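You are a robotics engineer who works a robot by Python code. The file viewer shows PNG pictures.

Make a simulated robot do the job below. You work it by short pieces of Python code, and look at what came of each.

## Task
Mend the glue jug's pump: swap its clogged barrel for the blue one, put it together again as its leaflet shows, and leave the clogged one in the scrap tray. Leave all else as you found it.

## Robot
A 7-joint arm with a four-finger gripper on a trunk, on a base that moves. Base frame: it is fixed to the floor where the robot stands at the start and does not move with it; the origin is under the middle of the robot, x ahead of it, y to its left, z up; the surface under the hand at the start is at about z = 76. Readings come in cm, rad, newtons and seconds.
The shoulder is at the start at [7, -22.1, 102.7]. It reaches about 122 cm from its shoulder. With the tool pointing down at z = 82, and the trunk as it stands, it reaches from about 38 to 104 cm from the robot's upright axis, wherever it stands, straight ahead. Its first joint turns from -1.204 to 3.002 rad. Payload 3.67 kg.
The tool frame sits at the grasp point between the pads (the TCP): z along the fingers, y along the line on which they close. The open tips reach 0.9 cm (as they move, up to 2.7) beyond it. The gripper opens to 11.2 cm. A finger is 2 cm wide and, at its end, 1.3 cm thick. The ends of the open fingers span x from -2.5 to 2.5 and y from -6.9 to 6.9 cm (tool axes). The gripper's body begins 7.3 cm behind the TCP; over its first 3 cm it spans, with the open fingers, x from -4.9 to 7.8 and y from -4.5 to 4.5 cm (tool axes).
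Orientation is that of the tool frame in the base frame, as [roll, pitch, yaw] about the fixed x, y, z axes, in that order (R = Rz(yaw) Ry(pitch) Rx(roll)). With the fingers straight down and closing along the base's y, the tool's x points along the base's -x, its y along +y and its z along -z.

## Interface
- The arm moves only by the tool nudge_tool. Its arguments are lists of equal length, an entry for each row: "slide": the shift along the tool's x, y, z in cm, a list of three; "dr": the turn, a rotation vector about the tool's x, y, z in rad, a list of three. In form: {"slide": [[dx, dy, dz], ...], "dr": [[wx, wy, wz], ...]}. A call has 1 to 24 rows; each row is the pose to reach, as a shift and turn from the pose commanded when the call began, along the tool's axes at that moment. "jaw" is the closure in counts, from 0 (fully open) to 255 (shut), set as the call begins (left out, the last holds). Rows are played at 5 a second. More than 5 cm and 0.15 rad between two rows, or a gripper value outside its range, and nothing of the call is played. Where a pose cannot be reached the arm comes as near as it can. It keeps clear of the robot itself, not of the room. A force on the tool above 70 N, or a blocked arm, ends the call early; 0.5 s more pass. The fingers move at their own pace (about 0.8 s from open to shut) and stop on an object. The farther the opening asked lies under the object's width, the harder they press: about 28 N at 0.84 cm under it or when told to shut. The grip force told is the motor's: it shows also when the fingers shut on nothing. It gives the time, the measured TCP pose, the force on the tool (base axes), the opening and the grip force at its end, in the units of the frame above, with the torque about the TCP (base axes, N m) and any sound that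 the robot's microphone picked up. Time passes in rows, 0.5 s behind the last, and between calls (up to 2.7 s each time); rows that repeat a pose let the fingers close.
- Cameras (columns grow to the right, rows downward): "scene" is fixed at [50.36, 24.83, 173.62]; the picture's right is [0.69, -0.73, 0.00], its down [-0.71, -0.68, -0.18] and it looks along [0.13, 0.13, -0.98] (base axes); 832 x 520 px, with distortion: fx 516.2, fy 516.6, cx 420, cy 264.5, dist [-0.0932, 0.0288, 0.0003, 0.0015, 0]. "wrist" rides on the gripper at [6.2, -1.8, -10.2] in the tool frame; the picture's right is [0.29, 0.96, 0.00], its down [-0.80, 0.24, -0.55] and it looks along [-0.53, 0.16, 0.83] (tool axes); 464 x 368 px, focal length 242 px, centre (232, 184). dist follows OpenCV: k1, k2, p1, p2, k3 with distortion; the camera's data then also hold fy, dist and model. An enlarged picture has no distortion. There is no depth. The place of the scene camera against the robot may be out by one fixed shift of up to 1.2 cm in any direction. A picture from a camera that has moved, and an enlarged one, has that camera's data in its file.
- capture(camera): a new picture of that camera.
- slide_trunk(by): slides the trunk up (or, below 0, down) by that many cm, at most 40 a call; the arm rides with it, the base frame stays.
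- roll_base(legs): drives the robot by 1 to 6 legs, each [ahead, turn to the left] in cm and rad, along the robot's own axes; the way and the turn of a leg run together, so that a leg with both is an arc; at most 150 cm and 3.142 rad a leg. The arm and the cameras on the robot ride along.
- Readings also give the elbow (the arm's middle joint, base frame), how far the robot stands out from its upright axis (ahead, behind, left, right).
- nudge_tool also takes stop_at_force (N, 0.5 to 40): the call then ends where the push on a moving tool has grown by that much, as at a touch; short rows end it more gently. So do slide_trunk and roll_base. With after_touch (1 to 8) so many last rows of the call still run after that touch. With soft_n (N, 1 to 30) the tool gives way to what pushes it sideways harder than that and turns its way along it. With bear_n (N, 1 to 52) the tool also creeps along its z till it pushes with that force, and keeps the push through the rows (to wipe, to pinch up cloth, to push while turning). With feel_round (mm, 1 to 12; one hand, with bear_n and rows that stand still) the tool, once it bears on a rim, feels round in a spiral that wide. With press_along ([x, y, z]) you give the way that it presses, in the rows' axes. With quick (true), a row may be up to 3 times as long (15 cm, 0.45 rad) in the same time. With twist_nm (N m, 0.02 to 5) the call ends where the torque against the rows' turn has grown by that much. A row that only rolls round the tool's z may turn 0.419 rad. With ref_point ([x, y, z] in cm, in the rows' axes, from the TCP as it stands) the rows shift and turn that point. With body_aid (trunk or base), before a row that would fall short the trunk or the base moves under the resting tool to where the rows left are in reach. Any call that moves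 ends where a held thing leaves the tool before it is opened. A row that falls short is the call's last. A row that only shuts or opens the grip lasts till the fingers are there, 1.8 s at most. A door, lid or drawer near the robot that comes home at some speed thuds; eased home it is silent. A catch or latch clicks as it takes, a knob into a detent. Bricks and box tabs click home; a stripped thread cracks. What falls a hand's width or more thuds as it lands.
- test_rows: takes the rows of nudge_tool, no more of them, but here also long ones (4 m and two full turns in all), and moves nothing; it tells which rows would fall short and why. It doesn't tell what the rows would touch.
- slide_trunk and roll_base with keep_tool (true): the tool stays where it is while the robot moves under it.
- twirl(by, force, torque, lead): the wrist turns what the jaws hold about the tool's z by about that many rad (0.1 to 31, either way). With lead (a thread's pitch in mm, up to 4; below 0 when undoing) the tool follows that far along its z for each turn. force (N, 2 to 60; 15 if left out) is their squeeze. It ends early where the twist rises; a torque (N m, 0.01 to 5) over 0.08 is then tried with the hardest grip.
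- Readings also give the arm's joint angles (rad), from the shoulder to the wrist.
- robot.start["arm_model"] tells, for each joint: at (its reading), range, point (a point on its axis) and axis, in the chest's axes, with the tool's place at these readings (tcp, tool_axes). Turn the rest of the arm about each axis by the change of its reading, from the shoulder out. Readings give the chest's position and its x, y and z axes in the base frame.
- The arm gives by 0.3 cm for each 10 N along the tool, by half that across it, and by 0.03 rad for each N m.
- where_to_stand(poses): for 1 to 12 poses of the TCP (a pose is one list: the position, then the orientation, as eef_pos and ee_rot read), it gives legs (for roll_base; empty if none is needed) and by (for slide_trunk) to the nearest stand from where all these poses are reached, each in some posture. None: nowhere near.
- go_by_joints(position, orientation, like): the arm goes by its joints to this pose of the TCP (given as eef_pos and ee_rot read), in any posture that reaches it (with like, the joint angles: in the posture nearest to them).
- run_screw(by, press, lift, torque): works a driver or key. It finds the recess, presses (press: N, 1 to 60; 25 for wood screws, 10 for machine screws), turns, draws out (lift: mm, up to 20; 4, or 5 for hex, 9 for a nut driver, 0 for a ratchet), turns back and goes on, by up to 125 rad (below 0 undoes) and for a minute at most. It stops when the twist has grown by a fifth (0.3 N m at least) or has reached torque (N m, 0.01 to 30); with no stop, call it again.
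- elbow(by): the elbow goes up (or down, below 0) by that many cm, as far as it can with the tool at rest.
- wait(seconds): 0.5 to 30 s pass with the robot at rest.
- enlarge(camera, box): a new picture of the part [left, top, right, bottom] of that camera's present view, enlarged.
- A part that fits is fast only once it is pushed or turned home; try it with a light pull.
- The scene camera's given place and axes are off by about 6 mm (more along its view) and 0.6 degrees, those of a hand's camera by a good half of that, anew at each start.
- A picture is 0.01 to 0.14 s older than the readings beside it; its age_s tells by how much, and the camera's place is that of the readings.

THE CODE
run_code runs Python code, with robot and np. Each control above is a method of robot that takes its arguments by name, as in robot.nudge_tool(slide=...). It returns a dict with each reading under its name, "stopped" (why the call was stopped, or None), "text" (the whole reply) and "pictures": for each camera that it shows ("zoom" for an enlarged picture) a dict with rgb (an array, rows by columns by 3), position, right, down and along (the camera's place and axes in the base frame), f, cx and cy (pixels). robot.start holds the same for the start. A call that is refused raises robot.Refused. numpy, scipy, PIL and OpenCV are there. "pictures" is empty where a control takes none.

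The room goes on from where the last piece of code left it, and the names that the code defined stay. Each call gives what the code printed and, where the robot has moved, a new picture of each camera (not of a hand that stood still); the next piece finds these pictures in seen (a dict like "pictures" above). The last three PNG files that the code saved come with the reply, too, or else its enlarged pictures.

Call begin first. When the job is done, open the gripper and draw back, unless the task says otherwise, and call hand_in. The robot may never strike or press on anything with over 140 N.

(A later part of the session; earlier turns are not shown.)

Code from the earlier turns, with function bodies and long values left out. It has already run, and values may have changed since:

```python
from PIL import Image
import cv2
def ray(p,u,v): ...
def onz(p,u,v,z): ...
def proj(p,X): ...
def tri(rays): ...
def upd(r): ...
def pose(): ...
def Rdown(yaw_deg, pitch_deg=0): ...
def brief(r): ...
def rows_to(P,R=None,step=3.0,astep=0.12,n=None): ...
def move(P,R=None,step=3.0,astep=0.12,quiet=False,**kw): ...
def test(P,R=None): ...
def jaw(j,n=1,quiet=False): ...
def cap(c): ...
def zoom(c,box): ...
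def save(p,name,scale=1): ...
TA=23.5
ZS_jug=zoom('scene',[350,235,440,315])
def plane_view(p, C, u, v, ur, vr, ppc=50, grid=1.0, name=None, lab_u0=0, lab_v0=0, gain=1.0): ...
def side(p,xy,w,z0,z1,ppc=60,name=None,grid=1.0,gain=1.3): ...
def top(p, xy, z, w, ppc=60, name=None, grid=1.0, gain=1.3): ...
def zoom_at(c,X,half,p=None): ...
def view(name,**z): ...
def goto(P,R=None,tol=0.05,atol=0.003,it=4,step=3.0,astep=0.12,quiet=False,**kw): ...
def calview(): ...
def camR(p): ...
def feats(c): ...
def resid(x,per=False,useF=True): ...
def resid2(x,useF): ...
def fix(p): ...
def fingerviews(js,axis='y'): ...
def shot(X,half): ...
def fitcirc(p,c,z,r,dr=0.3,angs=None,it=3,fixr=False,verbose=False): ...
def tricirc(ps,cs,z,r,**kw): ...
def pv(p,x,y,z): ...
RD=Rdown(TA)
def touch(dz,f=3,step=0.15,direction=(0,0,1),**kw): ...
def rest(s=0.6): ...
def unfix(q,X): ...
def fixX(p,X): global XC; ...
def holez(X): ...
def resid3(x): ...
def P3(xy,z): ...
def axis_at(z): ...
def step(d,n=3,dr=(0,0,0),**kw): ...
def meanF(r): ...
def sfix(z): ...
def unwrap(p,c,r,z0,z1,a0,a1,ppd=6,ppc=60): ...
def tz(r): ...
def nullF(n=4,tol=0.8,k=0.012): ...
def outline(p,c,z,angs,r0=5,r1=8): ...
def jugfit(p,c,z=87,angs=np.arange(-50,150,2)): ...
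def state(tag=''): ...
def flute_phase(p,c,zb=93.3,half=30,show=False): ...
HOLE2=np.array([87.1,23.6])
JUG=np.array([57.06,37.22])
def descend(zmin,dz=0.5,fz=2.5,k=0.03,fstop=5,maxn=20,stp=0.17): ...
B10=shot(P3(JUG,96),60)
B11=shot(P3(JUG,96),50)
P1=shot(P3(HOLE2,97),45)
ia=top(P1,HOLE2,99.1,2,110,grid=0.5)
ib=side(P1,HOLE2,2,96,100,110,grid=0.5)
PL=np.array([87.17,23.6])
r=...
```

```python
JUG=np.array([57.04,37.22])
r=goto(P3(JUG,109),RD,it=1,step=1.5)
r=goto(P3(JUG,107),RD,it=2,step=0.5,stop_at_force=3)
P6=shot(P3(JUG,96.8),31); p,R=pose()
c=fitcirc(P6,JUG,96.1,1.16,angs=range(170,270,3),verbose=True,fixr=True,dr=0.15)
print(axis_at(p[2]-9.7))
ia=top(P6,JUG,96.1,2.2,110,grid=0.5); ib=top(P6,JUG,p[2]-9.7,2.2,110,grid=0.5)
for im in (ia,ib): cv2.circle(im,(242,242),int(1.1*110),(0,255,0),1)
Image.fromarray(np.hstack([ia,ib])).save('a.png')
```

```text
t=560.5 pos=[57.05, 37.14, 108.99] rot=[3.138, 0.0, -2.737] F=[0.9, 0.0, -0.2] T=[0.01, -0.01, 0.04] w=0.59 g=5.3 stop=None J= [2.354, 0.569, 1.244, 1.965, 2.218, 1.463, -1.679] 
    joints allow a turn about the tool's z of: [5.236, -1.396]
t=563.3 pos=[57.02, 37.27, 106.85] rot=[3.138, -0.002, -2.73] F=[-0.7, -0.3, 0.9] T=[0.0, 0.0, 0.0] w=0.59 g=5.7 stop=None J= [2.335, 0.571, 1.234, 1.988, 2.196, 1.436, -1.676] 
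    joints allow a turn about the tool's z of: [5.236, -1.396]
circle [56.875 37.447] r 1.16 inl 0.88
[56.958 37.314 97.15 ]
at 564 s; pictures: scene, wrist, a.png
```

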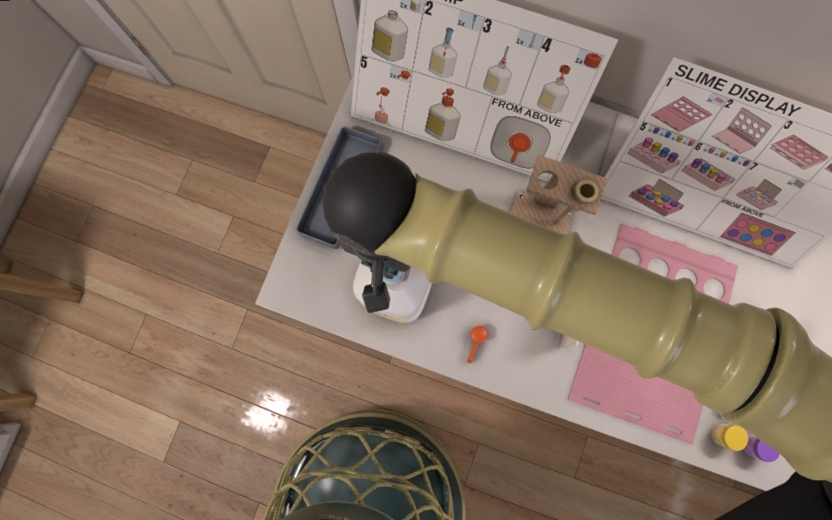

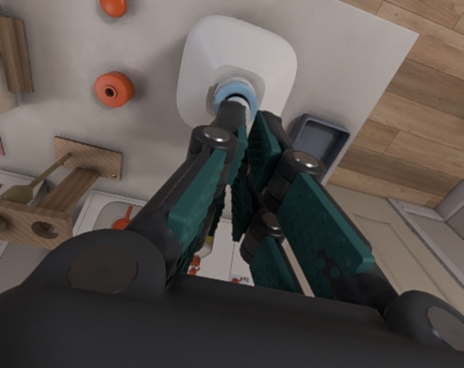

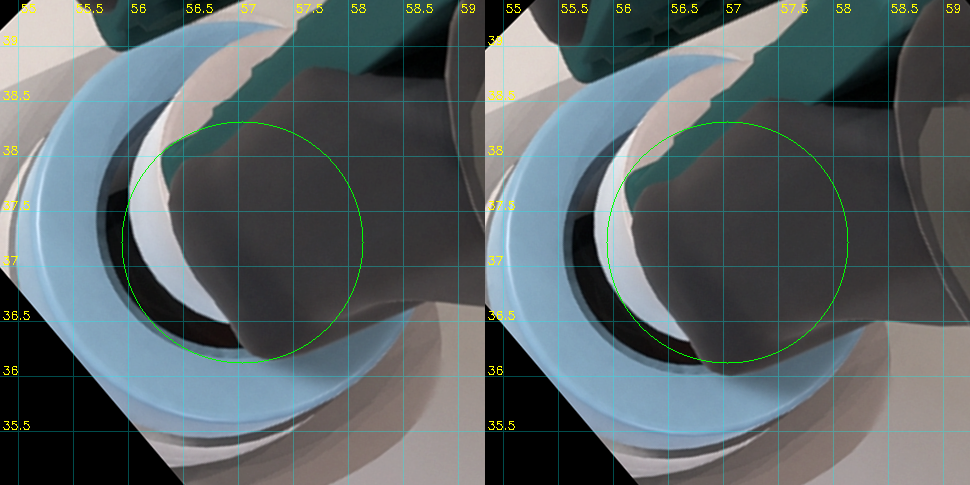

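```python
r=touch(2.2,2,0.1); r=rest()
P7=shot(P3(JUG,96.8),35)
```

```text
t=568.6 pos=[56.88, 37.05, 104.69] rot=[3.138, -0.002, -2.73] F=[0.1, 0.1, -0.8] T=[-0.01, 0.04, -0.01] w=0.59 g=5.6 stop=None J= [2.316, 0.572, 1.218, 2.014, 2.169, 1.407, -1.66] 
    joints allow a turn about the tool's z of: [5.236, -1.396]
t=569.2 pos=[56.87, 37.04, 104.71] rot=[3.138, -0.002, -2.73] F=[0.4, -0.5, -0.7] T=[0.02, 0.04, 0.02] w=0.59 g=5.1 stop=None J= [2.318, 0.572, 1.218, 2.014, 2.169, 1.407, -1.66] 
    mean force: [0.03, -0.12, -0.3]
at 570 s; pictures: scene, wrist, 698_zoom.png
```

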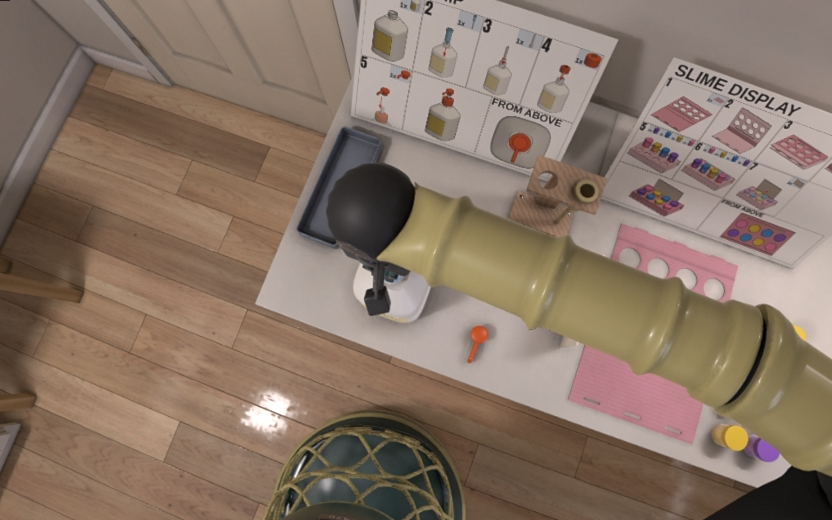

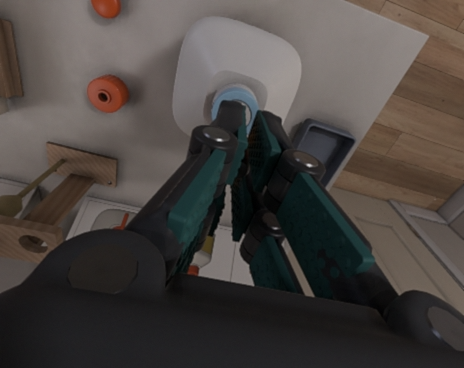

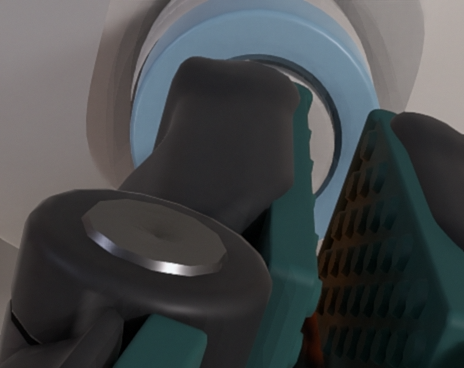

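```python
r=touch(4.0,2.5,0.2)
if not r['stopped']: r=touch(1.4,2,0.07)
r=rest()
if r['eef_pos'][2]<100.3:
    r=jaw(228,2); r=jaw(170,2)
    P8=shot(P3(JUG,98),55)
    r=move(pose()[0]+[0,0,6],step=0.8)
    P9=shot(P3(JUG,97.5),40)
    c=fitcirc(P9,JUG,96.1,1.16,angs=range(100,330,4),verbose=True)
    top(P9,JUG,99.5,2.2,110,'a.png',grid=0.5)
```

```text
t=574.1 pos=[57.01, 37.15, 100.83] rot=[3.138, -0.002, -2.73] F=[0.8, -0.5, 0.1] T=[0.0, -0.01, 0.0] w=0.59 g=5.2 stop=None J= [2.279, 0.572, 1.189, 2.049, 2.117, 1.354, -1.637] 
    joints allow a turn about the tool's z of: [5.236, -1.396]
t=577.1 pos=[56.92, 37.3, 100.01] rot=[3.138, 0.0, -2.73] F=[0.3, -0.1, 0.5] T=[0.02, 0.04, 0.01] w=0.59 g=5.1 stop=stopped in row 13: the force on the tool changed by as much as was asked; the commanded pose now lies on the row's line, as far along as the tool got J= [2.272, 0.571, 1.183, 2.056, 2.107, 1.344, -1.63] 
    joints allow a turn about the tool's z of: [5.236, -1.396] stopped in row 13: the force on the tool changed by as much as was asked; the commanded pose now lies on the row's line, as far along as the tool got
t=577.8 pos=[56.92, 37.3, 100.01] rot=[3.138, -0.002, -2.73] F=[-0.5, -0.5, 0.3] T=[-0.01, 0.0, -0.02] w=0.59 g=5.7 stop=None J= [2.272, 0.571, 1.183, 2.056, 2.107, 1.344, -1.63] 
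    mean force: [-0.22, 0.23, 0.61]
t=578.5 pos=[56.96, 37.28, 99.99] rot=[3.138, -0.002, -2.73] F=[-0.7, -0.5, -0.4] T=[0.01, 0.0, 0.03] w=1.19 g=0.1 stop=None J= [2.272, 0.571, 1.183, 2.056, 2.107, 1.342, -1.63] 
    mean force: [-0.14, -0.01, 0.1] joints allow a turn about the tool's z of: [5.236, -1.396]
t=579.4 pos=[56.97, 37.08, 99.86] rot=[3.138, -0.002, -2.73] F=[1.6, 0.5, 0.2] T=[-0.01, -0.01, 0.0] w=3.67 g=0.1 stop=None J= [2.272, 0.572, 1.183, 2.058, 2.107, 1.342, -1.63] 
    mean force: [0.09, 0.13, -0.08] joints allow a turn about the tool's z of: [5.236, -1.396]
t=581.9 pos=[56.93, 37.15, 105.93] rot=[3.138, -0.002, -2.73] F=[-0.3, -0.8, -0.1] T=[0.03, -0.02, 0.01] w=3.67 g=0.1 stop=None J= [2.325, 0.574, 1.23, 2.0, 2.183, 1.426, -1.667] 
    joints allow a turn about the tool's z of: [5.236, -1.396]
circle [57.099 37.377] r 1.218 inl 0.84
at 582 s; pictures: scene, wrist, a.png
```

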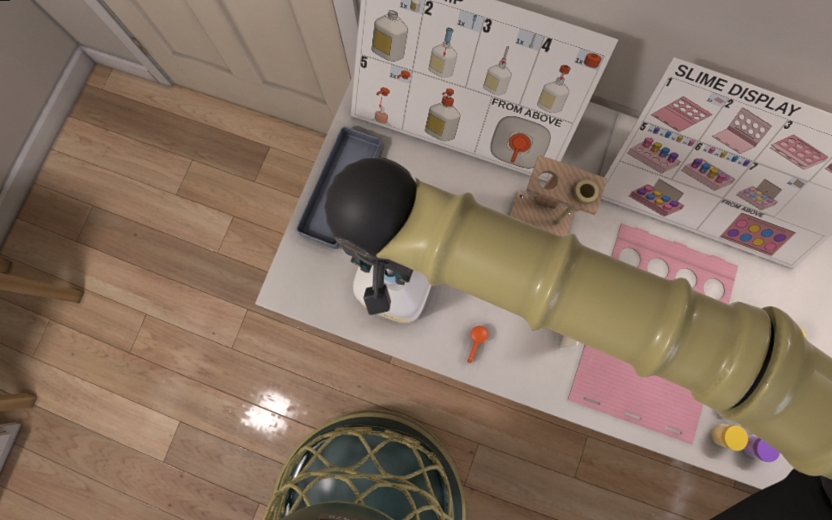

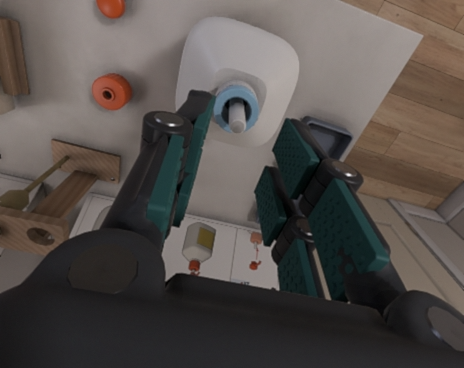

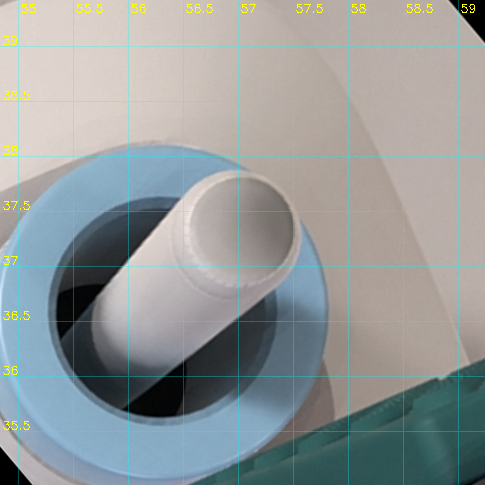

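```python
CP=np.array([71.1,24.97])
r=move(P3(CP,106),RD,jaw=105)
r=goto(P3(CP,85),RD,it=1)
K2=shot(P3(CP,79),50); c,_,_=fitcirc(K2,CP,79.6,0.68,dr=0.15,verbose=True); c2,_,_=fitcirc(K2,CP,79.1,2.4,angs=range(-70,110,4),verbose=True)
r=goto(P3(CP,79.7),RD,it=2,step=0.7,stop_at_force=4)
K3=shot(P3(CP,79),70); c,_,_=fitcirc(K3,CP,79.6,0.68,dr=0.15,verbose=True); c2,_,_=fitcirc(K3,CP,79.1,2.4,angs=range(-70,110,4),verbose=True); print(axis_at(78))
r=jaw(140,2); r=jaw(155,3); r=jaw(185,3)
COLLAR_UP=pose()
r=move(pose()[0]+[0,0,4],step=0.8); r=rest()
K4=shot(pose()[0],70)
```

```text
t=584.2 pos=[70.93, 24.79, 106.07] rot=[3.14, -0.002, -2.729] F=[-0.9, 0.3, 0.9] T=[-0.01, -0.02, 0.01] w=6.62 g=0.0 stop=None J= [2.34, 0.867, 1.148, 1.979, 2.084, 1.566, -1.932] 
    joints allow a turn about the tool's z of: [5.585, -1.047]
t=587.1 pos=[71.05, 24.94, 85.15] rot=[-3.139, 0.005, -2.73] F=[0.3, 0.0, 0.0] T=[0.01, -0.02, 0.0] w=6.62 g=0.0 stop=None J= [2.133, 0.878, 0.991, 2.115, 1.805, 1.29, -1.833] 
    joints allow a turn about the tool's z of: [5.585, -1.047]
circle [70.989 24.944] r 0.667 inl 0.96
circle [70.967 24.917] r 2.342 inl 1.0
t=591.6 pos=[70.91, 25.15, 79.57] rot=[-3.138, 0.001, -2.732] F=[-0.1, -1.4, 0.7] T=[0.04, -0.01, -0.01] w=6.62 g=0.1 stop=None J= [2.061, 0.866, 0.96, 2.117, 1.73, 1.225, -1.808] 
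    joints allow a turn about the tool's z of: [5.585, -1.222]
circle [71.023 24.998] r 0.67 inl 0.98
circle [70.999 24.968] r 2.335 inl 1.0
[70.911 25.154 78.   ]
t=592.9 pos=[71.0, 25.22, 79.59] rot=[-3.14, -0.001, -2.732] F=[0.5, 0.0, -0.3] T=[0.01, 0.0, 0.0] w=5.07 g=0.0 stop=None J= [2.061, 0.864, 0.96, 2.117, 1.731, 1.223, -1.808] 
    mean force: [0.25, -0.23, -0.19] joints allow a turn about the tool's z of: [5.585, -1.222]
t=593.9 pos=[70.97, 25.2, 79.67] rot=[-3.14, -0.001, -2.732] F=[-0.9, 0.0, 0.0] T=[-0.02, 0.01, -0.04] w=4.58 g=4.5 stop=None J= [2.061, 0.866, 0.96, 2.115, 1.731, 1.225, -1.81] 
    mean force: [0.12, -0.14, -0.4] joints allow a turn about the tool's z of: [5.585, -1.222]
t=594.9 pos=[70.98, 25.21, 79.65] rot=[-3.14, -0.001, -2.732] F=[-0.3, 0.3, 0.8] T=[-0.01, 0.0, 0.0] w=4.58 g=26.7 stop=None J= [2.061, 0.866, 0.96, 2.115, 1.733, 1.225, -1.81] 
    mean force: [-0.42, 0.15, 0.52] joints allow a turn about the tool's z of: [5.585, -1.222]
t=596.4 pos=[70.98, 25.15, 83.54] rot=[-3.14, -0.001, -2.732] F=[-0.1, 0.1, 0.2] T=[-0.02, 0.02, 0.03] w=4.58 g=26.6 stop=None J= [2.114, 0.874, 0.983, 2.117, 1.791, 1.271, -1.827] 
    joints allow a turn about the tool's z of: [5.585, -1.222]
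t=597.0 pos=[70.96, 25.17, 83.54] rot=[-3.14, -0.001, -2.732] F=[-0.2, 0.3, -0.6] T=[0.0, -0.02, 0.0] w=4.58 g=27.0 stop=None J= [2.114, 0.873, 0.983, 2.117, 1.791, 1.271, -1.827] 
    mean force: [0.11, -0.23, 0.15]
at 597 s; pictures: scene, wrist, 718_zoom.png, 724_zoom.png, 732_zoom.png
```

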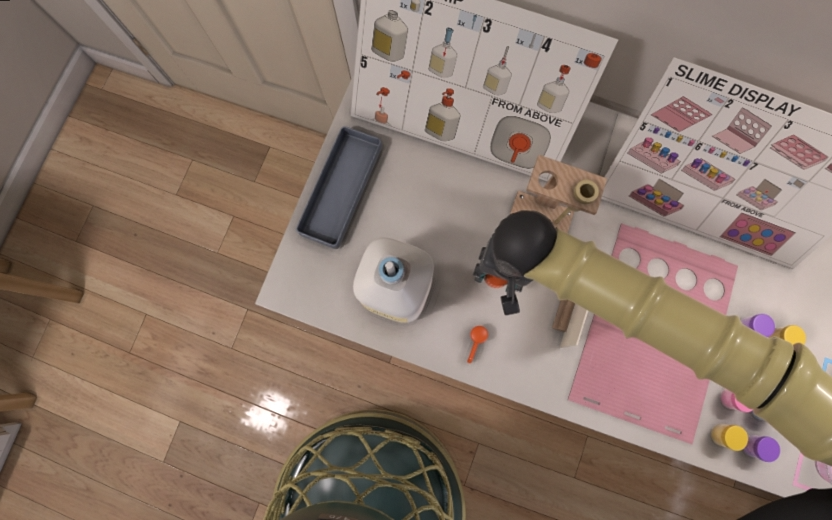

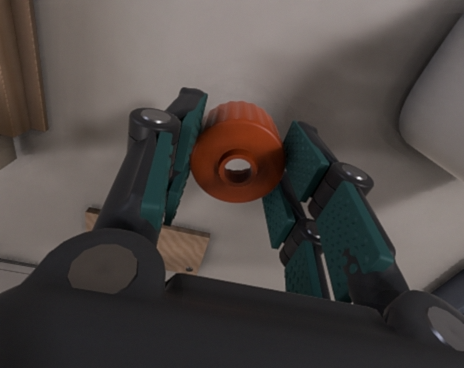

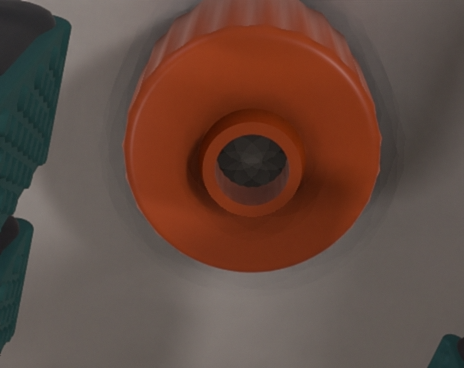

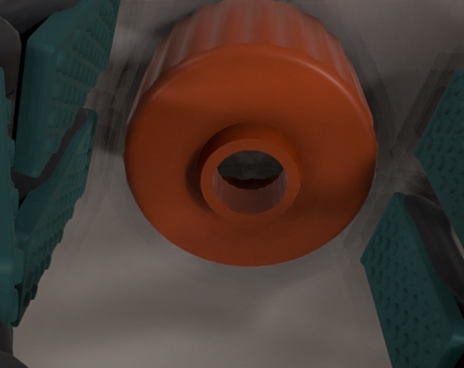

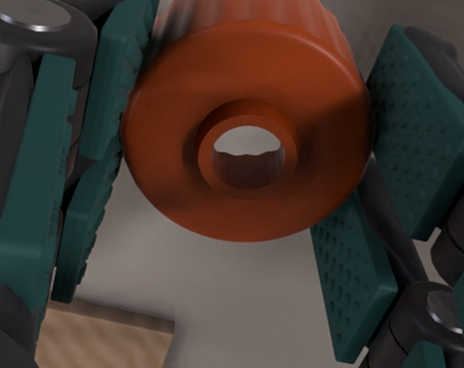

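```python
p,R=pose(); c,_,_=fitcirc(K4,p[:2],p[2]-0.05,0.67,dr=0.15,verbose=True); print('hole in tool',R.inv().apply(np.r_[c,p[2]-0.05]-p))
r=move(P3(CP,107),RD)
JUG=np.array([57.0,37.22])
r=goto(P3(JUG,106.5),RD,it=1,step=1.5)
r=goto(P3(JUG,101.3),RD,it=2,step=0.5,stop_at_force=3)
K5=shot(P3(JUG,100),60); print(axis_at(99.5))
r=touch(1.3,2,0.07); r=rest()
K6=shot(P3(JUG,100),60)
```

```text
circle [70.804 25.058] r 0.676 inl 0.98
hole in tool [ 0.188 -0.041  0.05 ]
t=599.5 pos=[70.96, 24.95, 107.12] rot=[-3.14, -0.001, -2.732] F=[0.6, 0.4, -0.5] T=[-0.01, 0.01, -0.01] w=4.58 g=26.8 stop=None J= [2.36, 0.86, 1.143, 1.97, 2.098, 1.574, -1.936] 
    joints allow a turn about the tool's z of: [5.585, -1.047]
t=603.4 pos=[56.97, 37.36, 106.41] rot=[3.137, 0.007, -2.731] F=[0.2, -0.8, -0.2] T=[-0.02, 0.0, 0.02] w=4.58 g=26.4 stop=None J= [2.337, 0.567, 1.225, 1.993, 2.187, 1.422, -1.669] 
    joints allow a turn about the tool's z of: [5.236, -1.396]
t=607.4 pos=[57.1, 37.32, 101.15] rot=[3.14, -0.001, -2.732] F=[0.0, -0.2, -0.6] T=[-0.05, -0.01, 0.01] w=4.58 g=25.9 stop=None J= [2.286, 0.569, 1.187, 2.04, 2.126, 1.36, -1.641] 
    joints allow a turn about the tool's z of: [5.236, -1.396]
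[57.087 37.302 99.5  ]
t=612.0 pos=[57.18, 37.27, 99.95] rot=[3.14, -0.001, -2.732] F=[-0.1, 1.1, -0.2] T=[0.0, -0.02, 0.02] w=4.58 g=26.0 stop=None J= [2.276, 0.567, 1.176, 2.051, 2.108, 1.342, -1.634] 
    joints allow a turn about the tool's z of: [5.236, -1.396]
t=612.6 pos=[57.18, 37.28, 99.95] rot=[3.14, -0.001, -2.732] F=[-0.2, -0.4, -0.7] T=[0.0, -0.01, -0.01] w=4.58 g=26.2 stop=None J= [2.276, 0.567, 1.176, 2.051, 2.108, 1.342, -1.634] 
    mean force: [0.09, 0.11, -0.59]
at 613 s; pictures: scene, wrist, 742_zoom.png, 747_zoom.png
```

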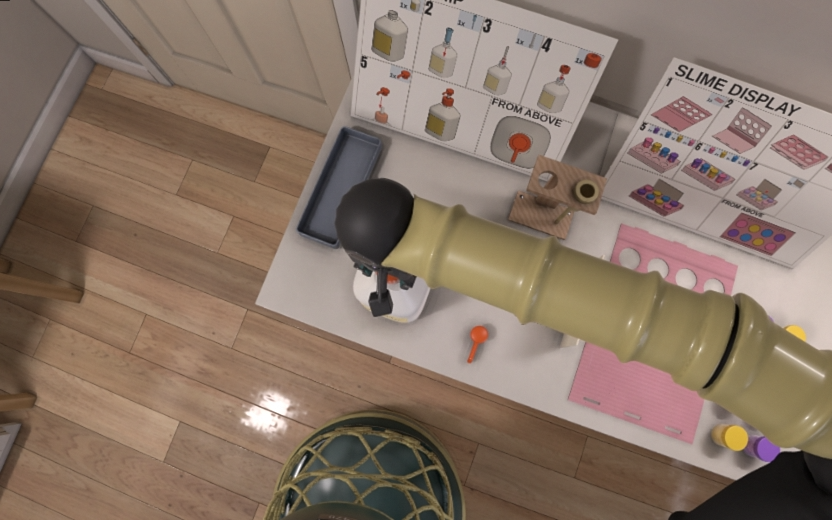

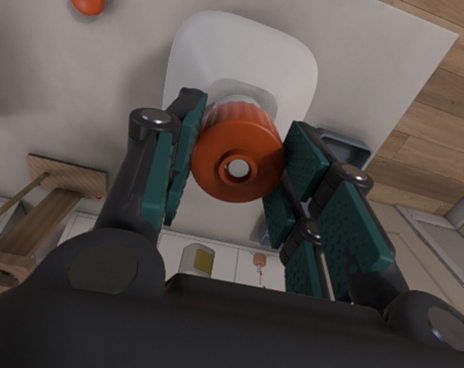

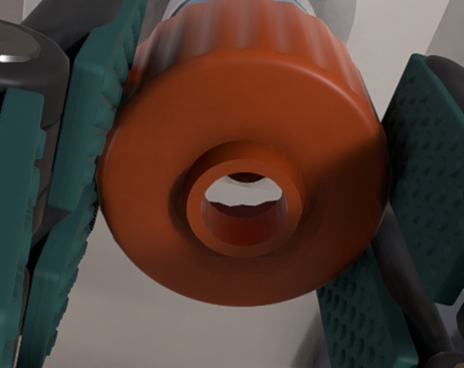

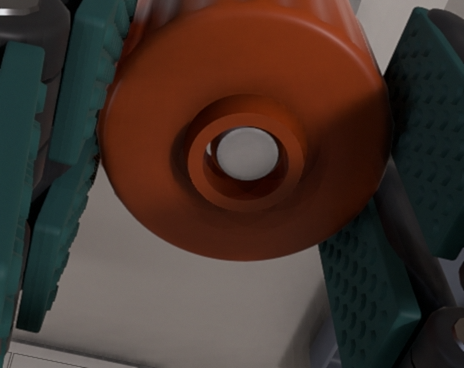

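```python
r=descend(97.6,0.45,fz=1.5,fstop=3,stp=0.08,maxn=8)
r=rest()
K7=shot(P3(JUG,97),70)
```

```text
[57.18 37.28 99.95] [ 0.25 -0.11 -0.19] [-0.04, -0.02, 0.03]
[57.15 37.33 99.6 ] [-0.08  0.27 -0.21] [0.01, 0.01, -0.02]
[57.06 37.2  99.22] [-0.15 -0.11  0.04] [0.01, 0.0, 0.01]
[57.18 37.25 98.68] [ 0.33 -0.17  0.45] [-0.03, 0.08, 0.01]
    stopped in row 4: th [-1.6, 0.1, 1.1] []
[57.13 37.24 98.65] [-1.21  0.19  1.24] [0.04, 0.04, 0.01]
    stopped in row 4: th [-1.4, -0.1, -1.1] []
[57.16 37.21 98.34] [-1.48 -0.02 -0.71] [-0.02, 0.04, 0.01]
[57.04 37.29 98.13] [-0.39  0.09 -0.39] [0.0, 0.01, 0.02]
    stopped in row 3: th [-1.5, 0.9, 0.4] []
[56.98 37.21 98.08] [-1.41  0.3   0.45] [0.09, 0.03, 0.03]
    stopped in row 3: th [-1.7, 0.6, 0.6] []
t=628.9 pos=[56.98, 37.21, 98.08] rot=[-3.138, 0.001, -2.732] F=[-2.9, -1.4, 0.7] T=[0.09, 0.03, -0.03] w=4.58 g=26.8 stop=None J= [2.26, 0.564, 1.162, 2.066, 2.084, 1.321, -1.62] 
    mean force: [-2.31, 0.31, 0.42]
at 629 s; pictures: scene, wrist, 768_zoom.png
```

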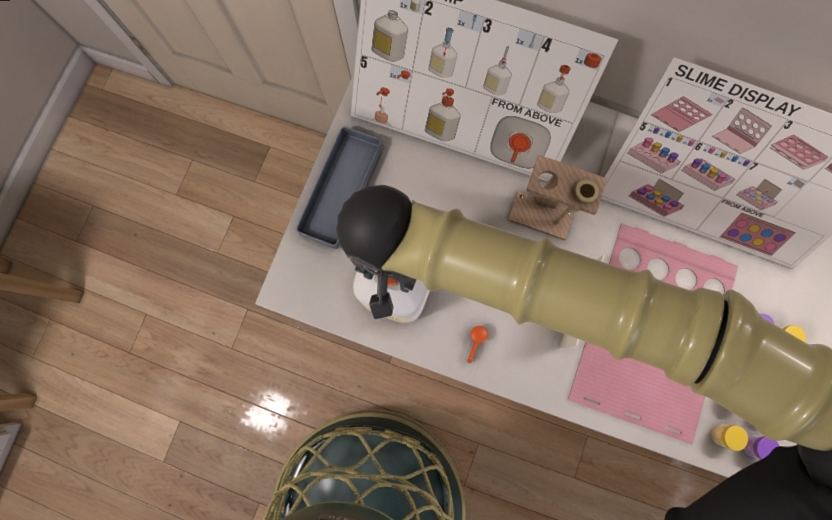

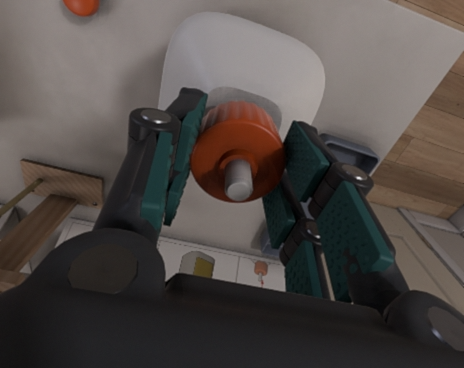

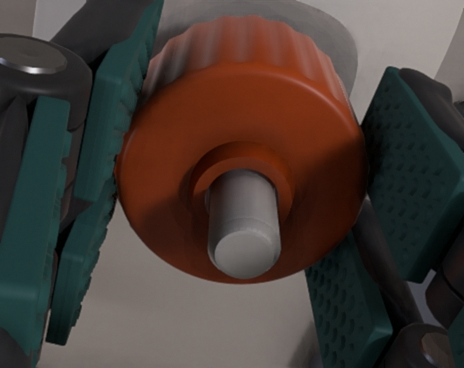

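```python
r=jaw(150,2); r=jaw(125,2)
K8=shot(P3(JUG,97),70); c,_,_=fitcirc(K8,JUG,97.5,2.36,angs=range(-70,110,4),verbose=True)
r=goto(P3(JUG,98.05),Rdown(90),it=2)
K9=shot(P3(JUG,97),70); c,_,_=fitcirc(K9,JUG,97.5,2.36,angs=range(0,180,4),verbose=True); print(axis_at(96))
r=jaw(153,2); r=jaw(166,3)
r=upd(robot.nudge_tool(slide=[[0,0,0]]*4,dr=[[0,0,0]]*4,bear_n=3)); brief(r)
for k in range(3):
    n=6
    r=upd(robot.nudge_tool(slide=[[0,0,0]]*n,dr=[[0,0,0.14*(i+1)] for i in range(n)],bear_n=3,twist_nm=0.18)); brief(r)
    if r['stopped']: break
K10=shot(P3(JUG,97),70)
```

```text
t=630.7 pos=[57.14, 37.25, 98.01] rot=[-3.138, 0.0, -2.733] F=[-0.3, 0.7, 0.7] T=[0.03, 0.03, 0.0] w=4.62 g=1.0 stop=None J= [2.258, 0.565, 1.162, 2.065, 2.082, 1.321, -1.621] 
    mean force: [-1.04, 0.39, 0.1] joints allow a turn about the tool's z of: [5.236, -1.396]
t=631.5 pos=[57.18, 37.22, 97.99] rot=[-3.138, 0.0, -2.733] F=[0.6, 0.3, -0.5] T=[0.02, 0.04, 0.01] w=5.75 g=0.1 stop=None J= [2.258, 0.565, 1.162, 2.065, 2.082, 1.319, -1.621] 
    mean force: [0.1, 0.15, 0.07] joints allow a turn about the tool's z of: [5.236, -1.396]
circle [56.93  37.104] r 2.33 inl 0.98
t=635.6 pos=[57.09, 37.29, 98.02] rot=[3.14, 0.001, -1.568] F=[-0.9, 0.4, -0.2] T=[-0.04, 0.0, 0.0] w=5.75 g=0.0 stop=None J= [2.117, 0.604, 1.326, 2.068, 2.002, 1.435, -2.719] 
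    joints allow a turn about the tool's z of: [6.283, -0.349]
circle [56.924 37.225] r 2.366 inl 0.93
[57.067 37.302 96.   ]
t=636.9 pos=[57.1, 37.35, 97.97] rot=[3.14, 0.001, -1.568] F=[3.4, 0.4, 0.9] T=[0.02, -0.05, 0.01] w=4.68 g=4.9 stop=None J= [2.117, 0.604, 1.326, 2.068, 2.002, 1.435, -2.719] 
    mean force: [2.01, 0.16, 0.68] joints allow a turn about the tool's z of: [6.283, -0.349]
t=637.9 pos=[57.11, 37.35, 97.98] rot=[3.14, 0.003, -1.57] F=[3.9, 0.0, 0.7] T=[0.03, 0.0, -0.03] w=4.68 g=20.6 stop=None J= [2.117, 0.604, 1.326, 2.068, 2.0, 1.433, -2.717] 
    mean force: [3.93, 0.33, 0.97] joints allow a turn about the tool's z of: [6.283, -0.349]
t=638.9 pos=[57.11, 37.35, 97.97] rot=[3.14, 0.003, -1.57] F=[4.2, 0.8, 3.3] T=[-0.03, -0.02, 0.0] w=4.68 g=21.1 stop=None J= [2.117, 0.604, 1.326, 2.068, 2.0, 1.433, -2.719] 
    mean force: [3.91, 0.37, 2.29] joints allow a turn about the tool's z of: [6.283, -0.349]
t=640.6 pos=[57.16, 37.36, 98.03] rot=[-3.141, -0.001, -2.409] F=[6.2, -2.2, 4.2] T=[0.13, -0.01, 0.03] w=4.68 g=20.8 stop=None J= [2.213, 0.579, 1.213, 2.066, 2.056, 1.356, -1.922] 
    joints allow a turn about the tool's z of: [5.585, -1.222]
t=642.3 pos=[57.2, 37.19, 98.0] rot=[-3.14, 0.002, 3.033] F=[7.1, -3.7, 2.3] T=[-0.01, -0.02, 0.02] w=4.68 g=21.0 stop=None J= [2.321, 0.539, 1.089, 2.068, 2.122, 1.264, -1.133] 
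    joints allow a turn about the tool's z of: [4.712, -1.92]
t=643.9 pos=[57.1, 37.15, 98.04] rot=[3.141, 0.0, 2.194] F=[2.8, -5.7, 4.2] T=[-0.05, -0.04, 0.05] w=4.68 g=20.6 stop=None J= [2.435, 0.478, 0.955, 2.07, 2.215, 1.159, -0.368] 
    joints allow a turn about the tool's z of: [3.84, -2.793]
at 644 s; pictures: scene, wrist, 774_zoom.png, 780_zoom.png, 789_zoom.png
```

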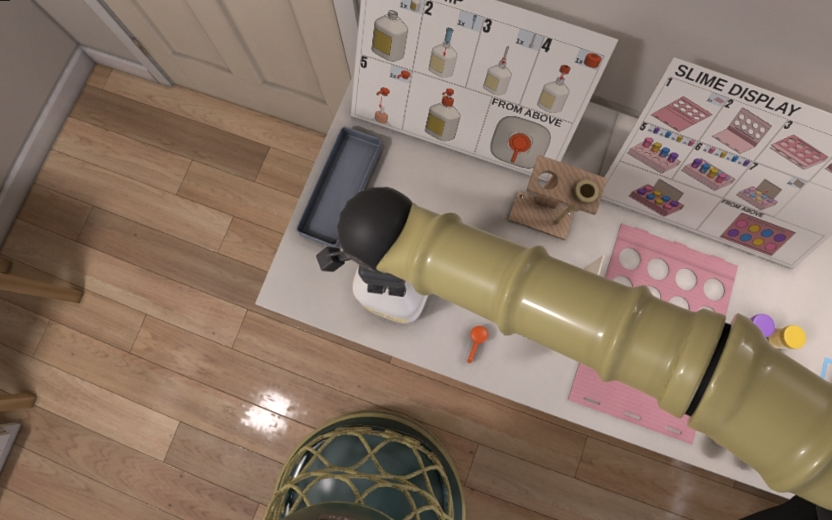

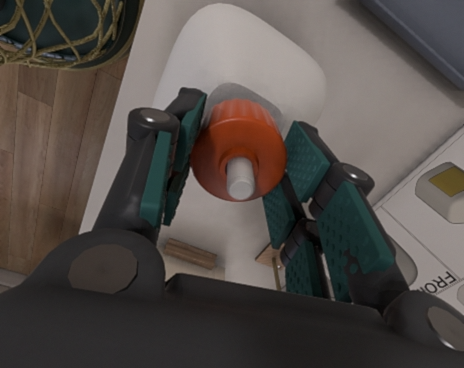

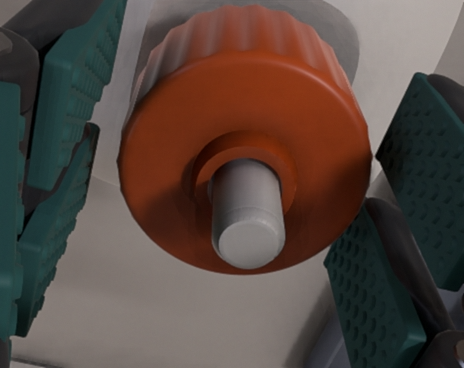

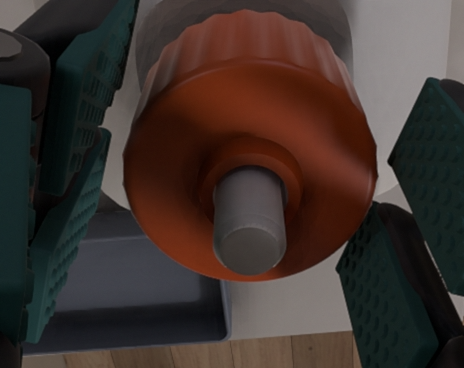

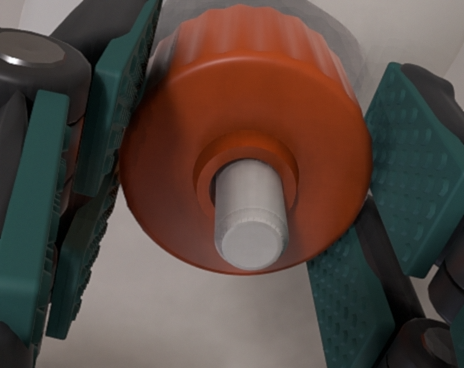

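```python
r=jaw(120,2)
def collar_meas(z0,tag=''):
    K=shot(P3(JUG,97),70); p,R=pose(); y=np.degrees(np.arctan2(*(-R.apply([1,0,0]))[1::-1]))
    c,rr,inl=fitcirc(K,JUG,z0,2.36,angs=np.arange(y-90,y+90,4))
    print(tag,'collar',c,round(rr,3),inl,'tool',axis_at(96)); return K,c
Ka,ca=collar_meas(97.5)
r=goto(P3(JUG,98.05),RD,it=1); Kb,cb=collar_meas(97.5)
r=goto(P3(JUG,98.05),Rdown(90),it=1); Kc,cc=collar_meas(97.5)
r=move(P3(JUG,107),Rdown(90),step=1.2)
Pv=P3(JUG,101)-8*np.array([np.cos(np.radians(103)),np.sin(np.radians(103)),0]); Rv=Rdown(95,50)
r=move(Pv+[0,0,5],Rv,jaw=0); r=move(Pv,Rv)
N1b=shot(P3(JUG,96),48)
side(N1b,JUG,4,91,101,80,'a.png',grid=0.5)
r=move(Pv+[0,0,6],Rv)
```

```text
t=645.6 pos=[57.07, 37.16, 98.01] rot=[3.141, 0.0, 2.194] F=[0.1, -1.0, -0.6] T=[-0.05, 0.01, 0.0] w=5.95 g=0.0 stop=None J= [2.436, 0.48, 0.953, 2.072, 2.213, 1.157, -0.367] 
    mean force: [0.39, -0.88, -0.01] joints allow a turn about the tool's z of: [3.84, -2.793]
 collar [56.927 37.166] 2.353 0.9333333333333333 tool [57.091 37.141 96.   ]
t=649.7 pos=[56.96, 37.13, 98.04] rot=[-3.136, 0.0, -2.735] F=[0.0, -0.3, 0.3] T=[-0.06, 0.0, 0.02] w=5.95 g=0.1 stop=None J= [2.241, 0.571, 1.183, 2.07, 2.072, 1.337, -1.606] 
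    joints allow a turn about the tool's z of: [5.236, -1.396]
 collar [56.918 37.218] 2.349 0.9555555555555556 tool [56.975 37.109 96.   ]
t=653.1 pos=[57.01, 37.34, 98.02] rot=[3.14, 0.0, -1.568] F=[0.5, 0.0, -0.4] T=[-0.02, 0.01, -0.02] w=5.95 g=0.1 stop=None J= [2.103, 0.607, 1.342, 2.068, 1.993, 1.447, -2.714] 
    joints allow a turn about the tool's z of: [6.283, -0.349]
 collar [56.929 36.987] 2.326 0.9777777777777777 tool [56.997 37.34  96.   ]
t=655.6 pos=[56.95, 36.9, 106.95] rot=[-3.141, 0.003, -1.577] F=[0.5, 0.1, -0.4] T=[0.0, 0.02, -0.01] w=5.95 g=0.0 stop=None J= [2.189, 0.606, 1.41, 1.991, 2.11, 1.552, -2.751] 
    joints allow a turn about the tool's z of: [6.283, -0.349]
t=657.7 pos=[59.12, 29.54, 106.02] rot=[-3.14, 0.87, -1.482] F=[-0.5, -0.8, 0.6] T=[0.04, 0.01, 0.01] w=11.18 g=0.0 stop=None J= [2.035, 1.166, 1.522, 2.391, 1.761, 0.845, -2.868] 
    joints allow a turn about the tool's z of: [5.934, 0.0]
t=658.5 pos=[58.6, 29.53, 100.99] rot=[3.141, 0.87, -1.484] F=[-0.3, 0.5, -0.3] T=[-0.03, -0.04, -0.03] w=11.18 g=0.1 stop=None J= [1.983, 1.18, 1.457, 2.44, 1.639, 0.782, -2.831] 
    joints allow a turn about the tool's z of: [5.76, -0.175]
side: dir [-0.232  0.973  0.   ] right [0.973 0.232 0.   ] cam [ 61.439  18.583 102.873]
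t=659.9 pos=[58.71, 29.38, 107.0] rot=[-3.142, 0.869, -1.483] F=[-0.3, 0.1, 0.4] T=[-0.01, 0.01, 0.01] w=11.18 g=0.1 stop=None J= [2.065, 1.162, 1.513, 2.388, 1.787, 0.85, -2.869] 
    joints allow a turn about the tool's z of: [5.934, -0.175]
at 660 s; pictures: scene, wrist, a.png
```

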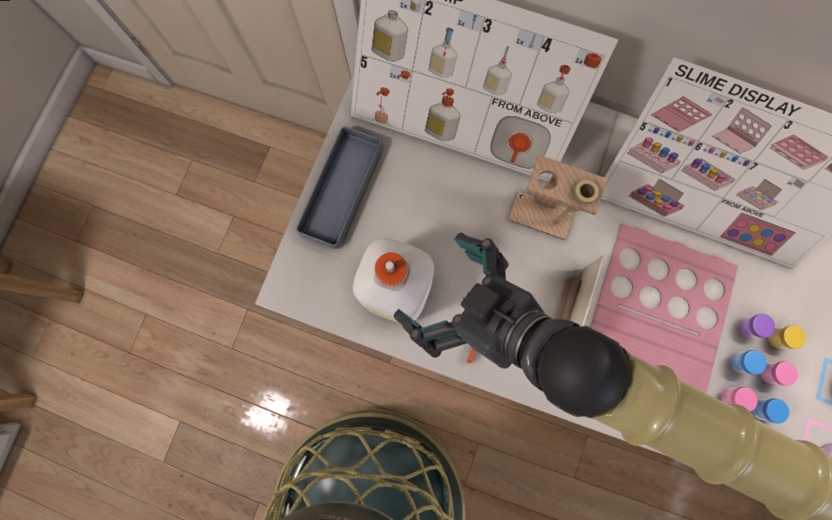

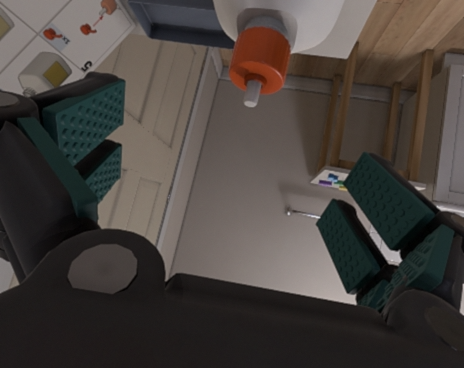

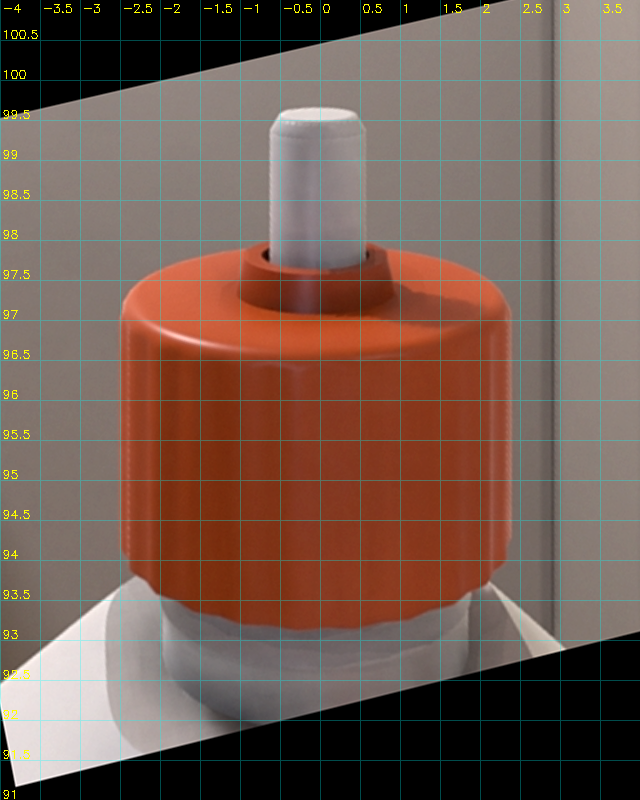

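```python
JUG=np.array([57.0,37.2])
r=move(P3(JUG,108),RD,jaw=115)
r=goto(P3(JUG,104),RD,it=0)
r=goto(P3(JUG,97.8),RD,it=2,step=0.8,stop_at_force=4)
def stem_out(K):
    # height of the boss top, from its hole's apparent place against the stem's top
    p,R=pose(); return None
Kd,cd=collar_meas(97.25)
r=upd(robot.twirl(by=6.28,force=15,lead=3.5)); brief(r)
Ke,ce=collar_meas(96.9)
```

```text
t=663.0 pos=[57.0, 37.05, 108.18] rot=[3.135, 0.006, -2.736] F=[0.4, -0.3, -0.1] T=[0.03, -0.01, -0.02] w=6.13 g=0.1 stop=None J= [2.265, 0.592, 1.333, 1.977, 2.154, 1.51, -1.63] 
    joints allow a turn about the tool's z of: [5.236, -1.571]
t=663.8 pos=[57.27, 37.44, 103.95] rot=[3.14, -0.005, -2.726] F=[0.1, -0.1, 0.6] T=[0.0, 0.04, -0.02] w=6.13 g=0.0 stop=None J= [2.224, 0.59, 1.304, 2.011, 2.11, 1.463, -1.621] 
    joints allow a turn about the tool's z of: [5.236, -1.571]
t=668.0 pos=[57.01, 37.07, 97.67] rot=[3.138, 0.003, -2.727] F=[-0.3, 0.2, 0.9] T=[0.01, 0.04, 0.01] w=6.13 g=0.0 stop=None J= [2.171, 0.595, 1.255, 2.077, 2.021, 1.377, -1.578] 
    joints allow a turn about the tool's z of: [5.236, -1.571]
 collar [56.965 37.138] 2.364 0.9555555555555556 tool [56.982 37.078 96.   ]
t=686.6 pos=[57.09, 37.24, 97.46] rot=[3.137, 0.001, 0.41] F=[0.6, 0.3, -0.5] T=[0.01, 0.01, 0.0] w=6.9 g=0.0 stop=None J= [2.545, 0.384, 0.806, 2.073, 2.334, 1.037, 1.312] 
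    mean force: [0.22, -0.44, -0.23] fingers rolled: 6.283 strokes: 3
 collar [56.96  37.046] 2.359 0.7111111111111111 tool [57.091 37.233 96.   ]
at 687 s; pictures: scene, wrist, 820_zoom.png, 824_zoom.png
```

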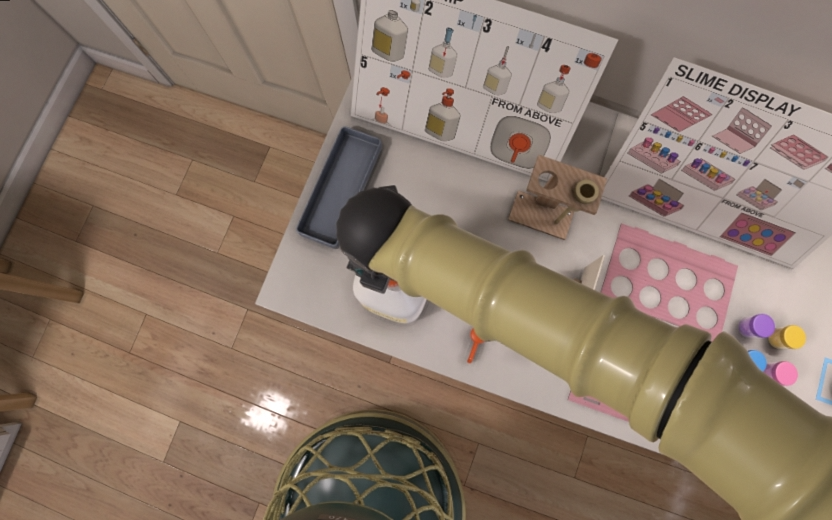

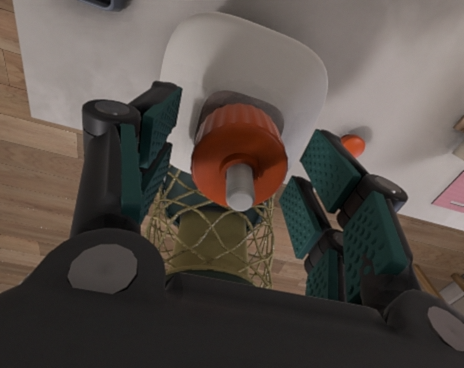

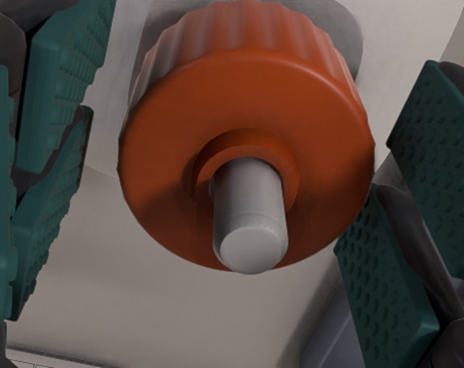

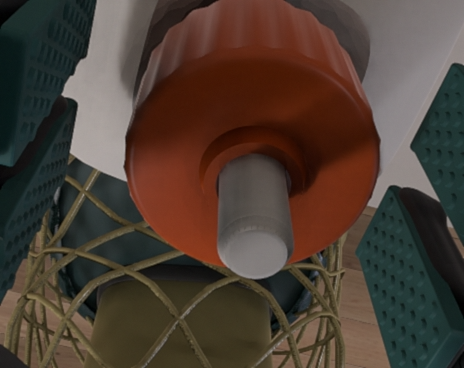

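```python
r=goto(P3(JUG,97.4),Rdown(TA-90),it=0)
r=goto(P3(JUG,97.4),Rdown(TA),it=0)
r=goto(P3(JUG,97.4),Rdown(80),it=1)
r=upd(robot.twirl(by=12,force=15,lead=3.5)); brief(r)
Kf,cf=collar_meas(96.4)
```

```text
t=690.4 pos=[56.88, 37.34, 97.6] rot=[-3.138, 0.0, 1.982] F=[0.0, 0.6, 0.2] T=[-0.02, 0.02, 0.0] w=6.9 g=0.1 stop=None J= [2.313, 0.538, 1.087, 2.077, 2.115, 1.253, -0.073] 
    joints allow a turn about the tool's z of: [3.665, -3.142]
t=693.6 pos=[56.95, 36.88, 97.05] rot=[3.136, 0.005, -2.729] F=[0.3, -0.8, -0.7] T=[0.01, -0.01, 0.02] w=6.9 g=0.1 stop=None J= [2.126, 0.607, 1.297, 2.086, 1.99, 1.405, -1.555] 
    joints allow a turn about the tool's z of: [5.236, -1.571]
t=696.2 pos=[56.98, 37.3, 97.43] rot=[3.141, -0.002, -1.742] F=[-0.2, -0.7, 0.5] T=[-0.02, 0.0, -0.02] w=6.9 g=0.1 stop=None J= [2.019, 0.618, 1.421, 2.072, 1.946, 1.501, -2.51] 
    joints allow a turn about the tool's z of: [6.283, -0.524]
t=739.7 pos=[57.08, 37.01, 96.98] rot=[-3.133, 0.0, 2.26] F=[0.4, 1.2, 0.7] T=[0.01, 0.02, 0.02] w=6.84 g=0.1 stop=it turns too hard, or the strokes slip, at about 0.59 N m J= [2.248, 0.564, 1.15, 2.077, 2.072, 1.302, -0.321] 
    mean force: [0.07, -0.49, 0.19] fingers rolled: 10.629 strokes: 6 stopped: it turns too hard, or the strokes slip, at about 0.59 N m
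 collar [56.979 37.137] 2.403 0.8666666666666667 tool [57.074 37.005 96.   ]
at 740 s; pictures: scene, wrist, 833_zoom.png
```

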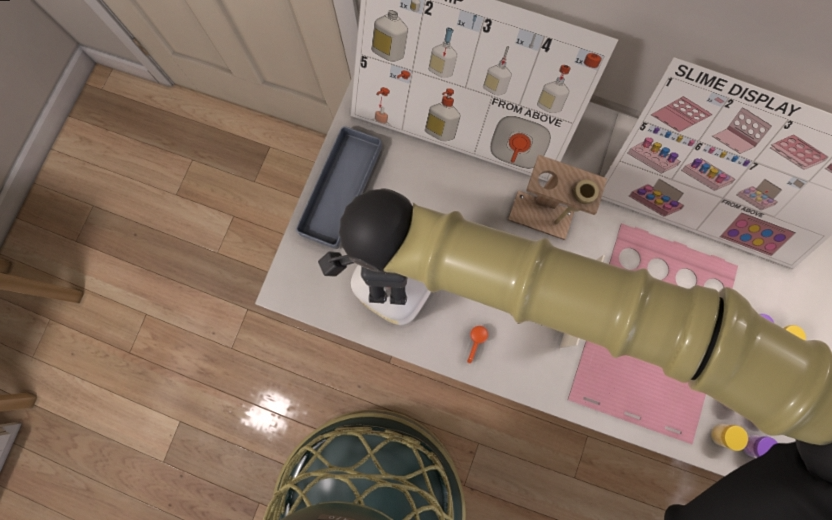

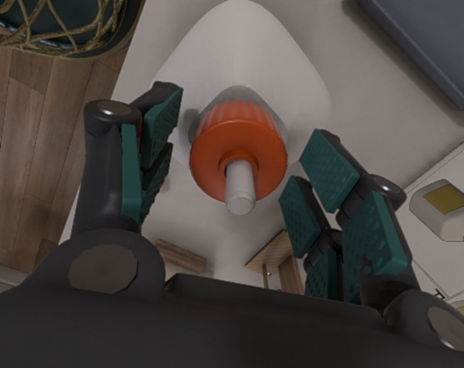

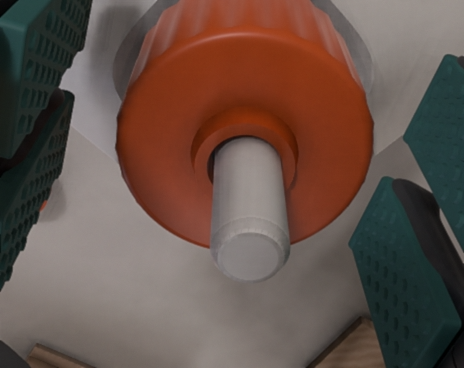

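```python
p,R=pose()
r=move(p+[0,0,10],R,step=1.2)
r=move(P3(JUG,107),Rdown(40))
def sideview(name,z1=102):
    Pv=P3(JUG,101)-8*np.array([np.cos(np.radians(103)),np.sin(np.radians(103)),0]); Rv=Rdown(95,50)
    r=move(Pv+[0,0,6],Rv,jaw=0,quiet=True); r=move(Pv,Rv,quiet=True)
    N=shot(P3(JUG,96.5),56)
    im=side(N,JUG,4,91,z1,70,name,grid=0.5)
    r=move(Pv+[0,0,7],Rv,quiet=True); return N,im
N1c,im=sideview('a.png')
Sn3=sfix(zoom('scene',[350,235,440,315]))
x=jugfit(Sn3,[57.4,37.5],angs=np.arange(-30,150,2))
ims=[]
for z,h in ((sfix(ZS_jug),23.65),(Sn3,np.degrees(x[2]))):
    c,r_,_=fitcirc(z,[57.35,37.35],96.4,2.4,angs=list(range(-60,20,3))+list(range(110,180,3)),verbose=True)
    ims.append(unwrap(z,c,2.42,92.5,97,180+h-23.65,330+h-23.65,6,40)[:,:899])
Image.fromarray(np.vstack(ims)).save('b.png')
```

```text
t=742.5 pos=[56.89, 37.13, 107.03] rot=[-3.133, 0.0, 2.26] F=[0.0, 0.2, 0.6] T=[-0.01, -0.01, 0.01] w=6.84 g=0.1 stop=None J= [2.339, 0.569, 1.225, 1.988, 2.203, 1.435, -0.384] 
    joints allow a turn about the tool's z of: [4.014, -2.793]
t=745.7 pos=[57.15, 37.19, 106.92] rot=[3.138, 0.003, -2.445] F=[0.1, -0.3, 0.9] T=[-0.01, -0.01, 0.01] w=6.84 g=0.1 stop=None J= [2.121, 0.613, 1.484, 1.993, 2.072, 1.597, -1.854] 
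    joints allow a turn about the tool's z of: [5.585, -1.222]
side: dir [-0.229  0.973  0.   ] right [0.973 0.229 0.   ] cam [ 61.426  18.413 103.015]
jug [57.32  37.803] heading 11.2 [6.241 3.511] 0.9444444444444444
circle [57.328 37.232] r 2.436 inl 0.9
circle [57.205 37.542] r 2.438 inl 0.84
at 751 s; pictures: scene, wrist, a.png, b.png
```

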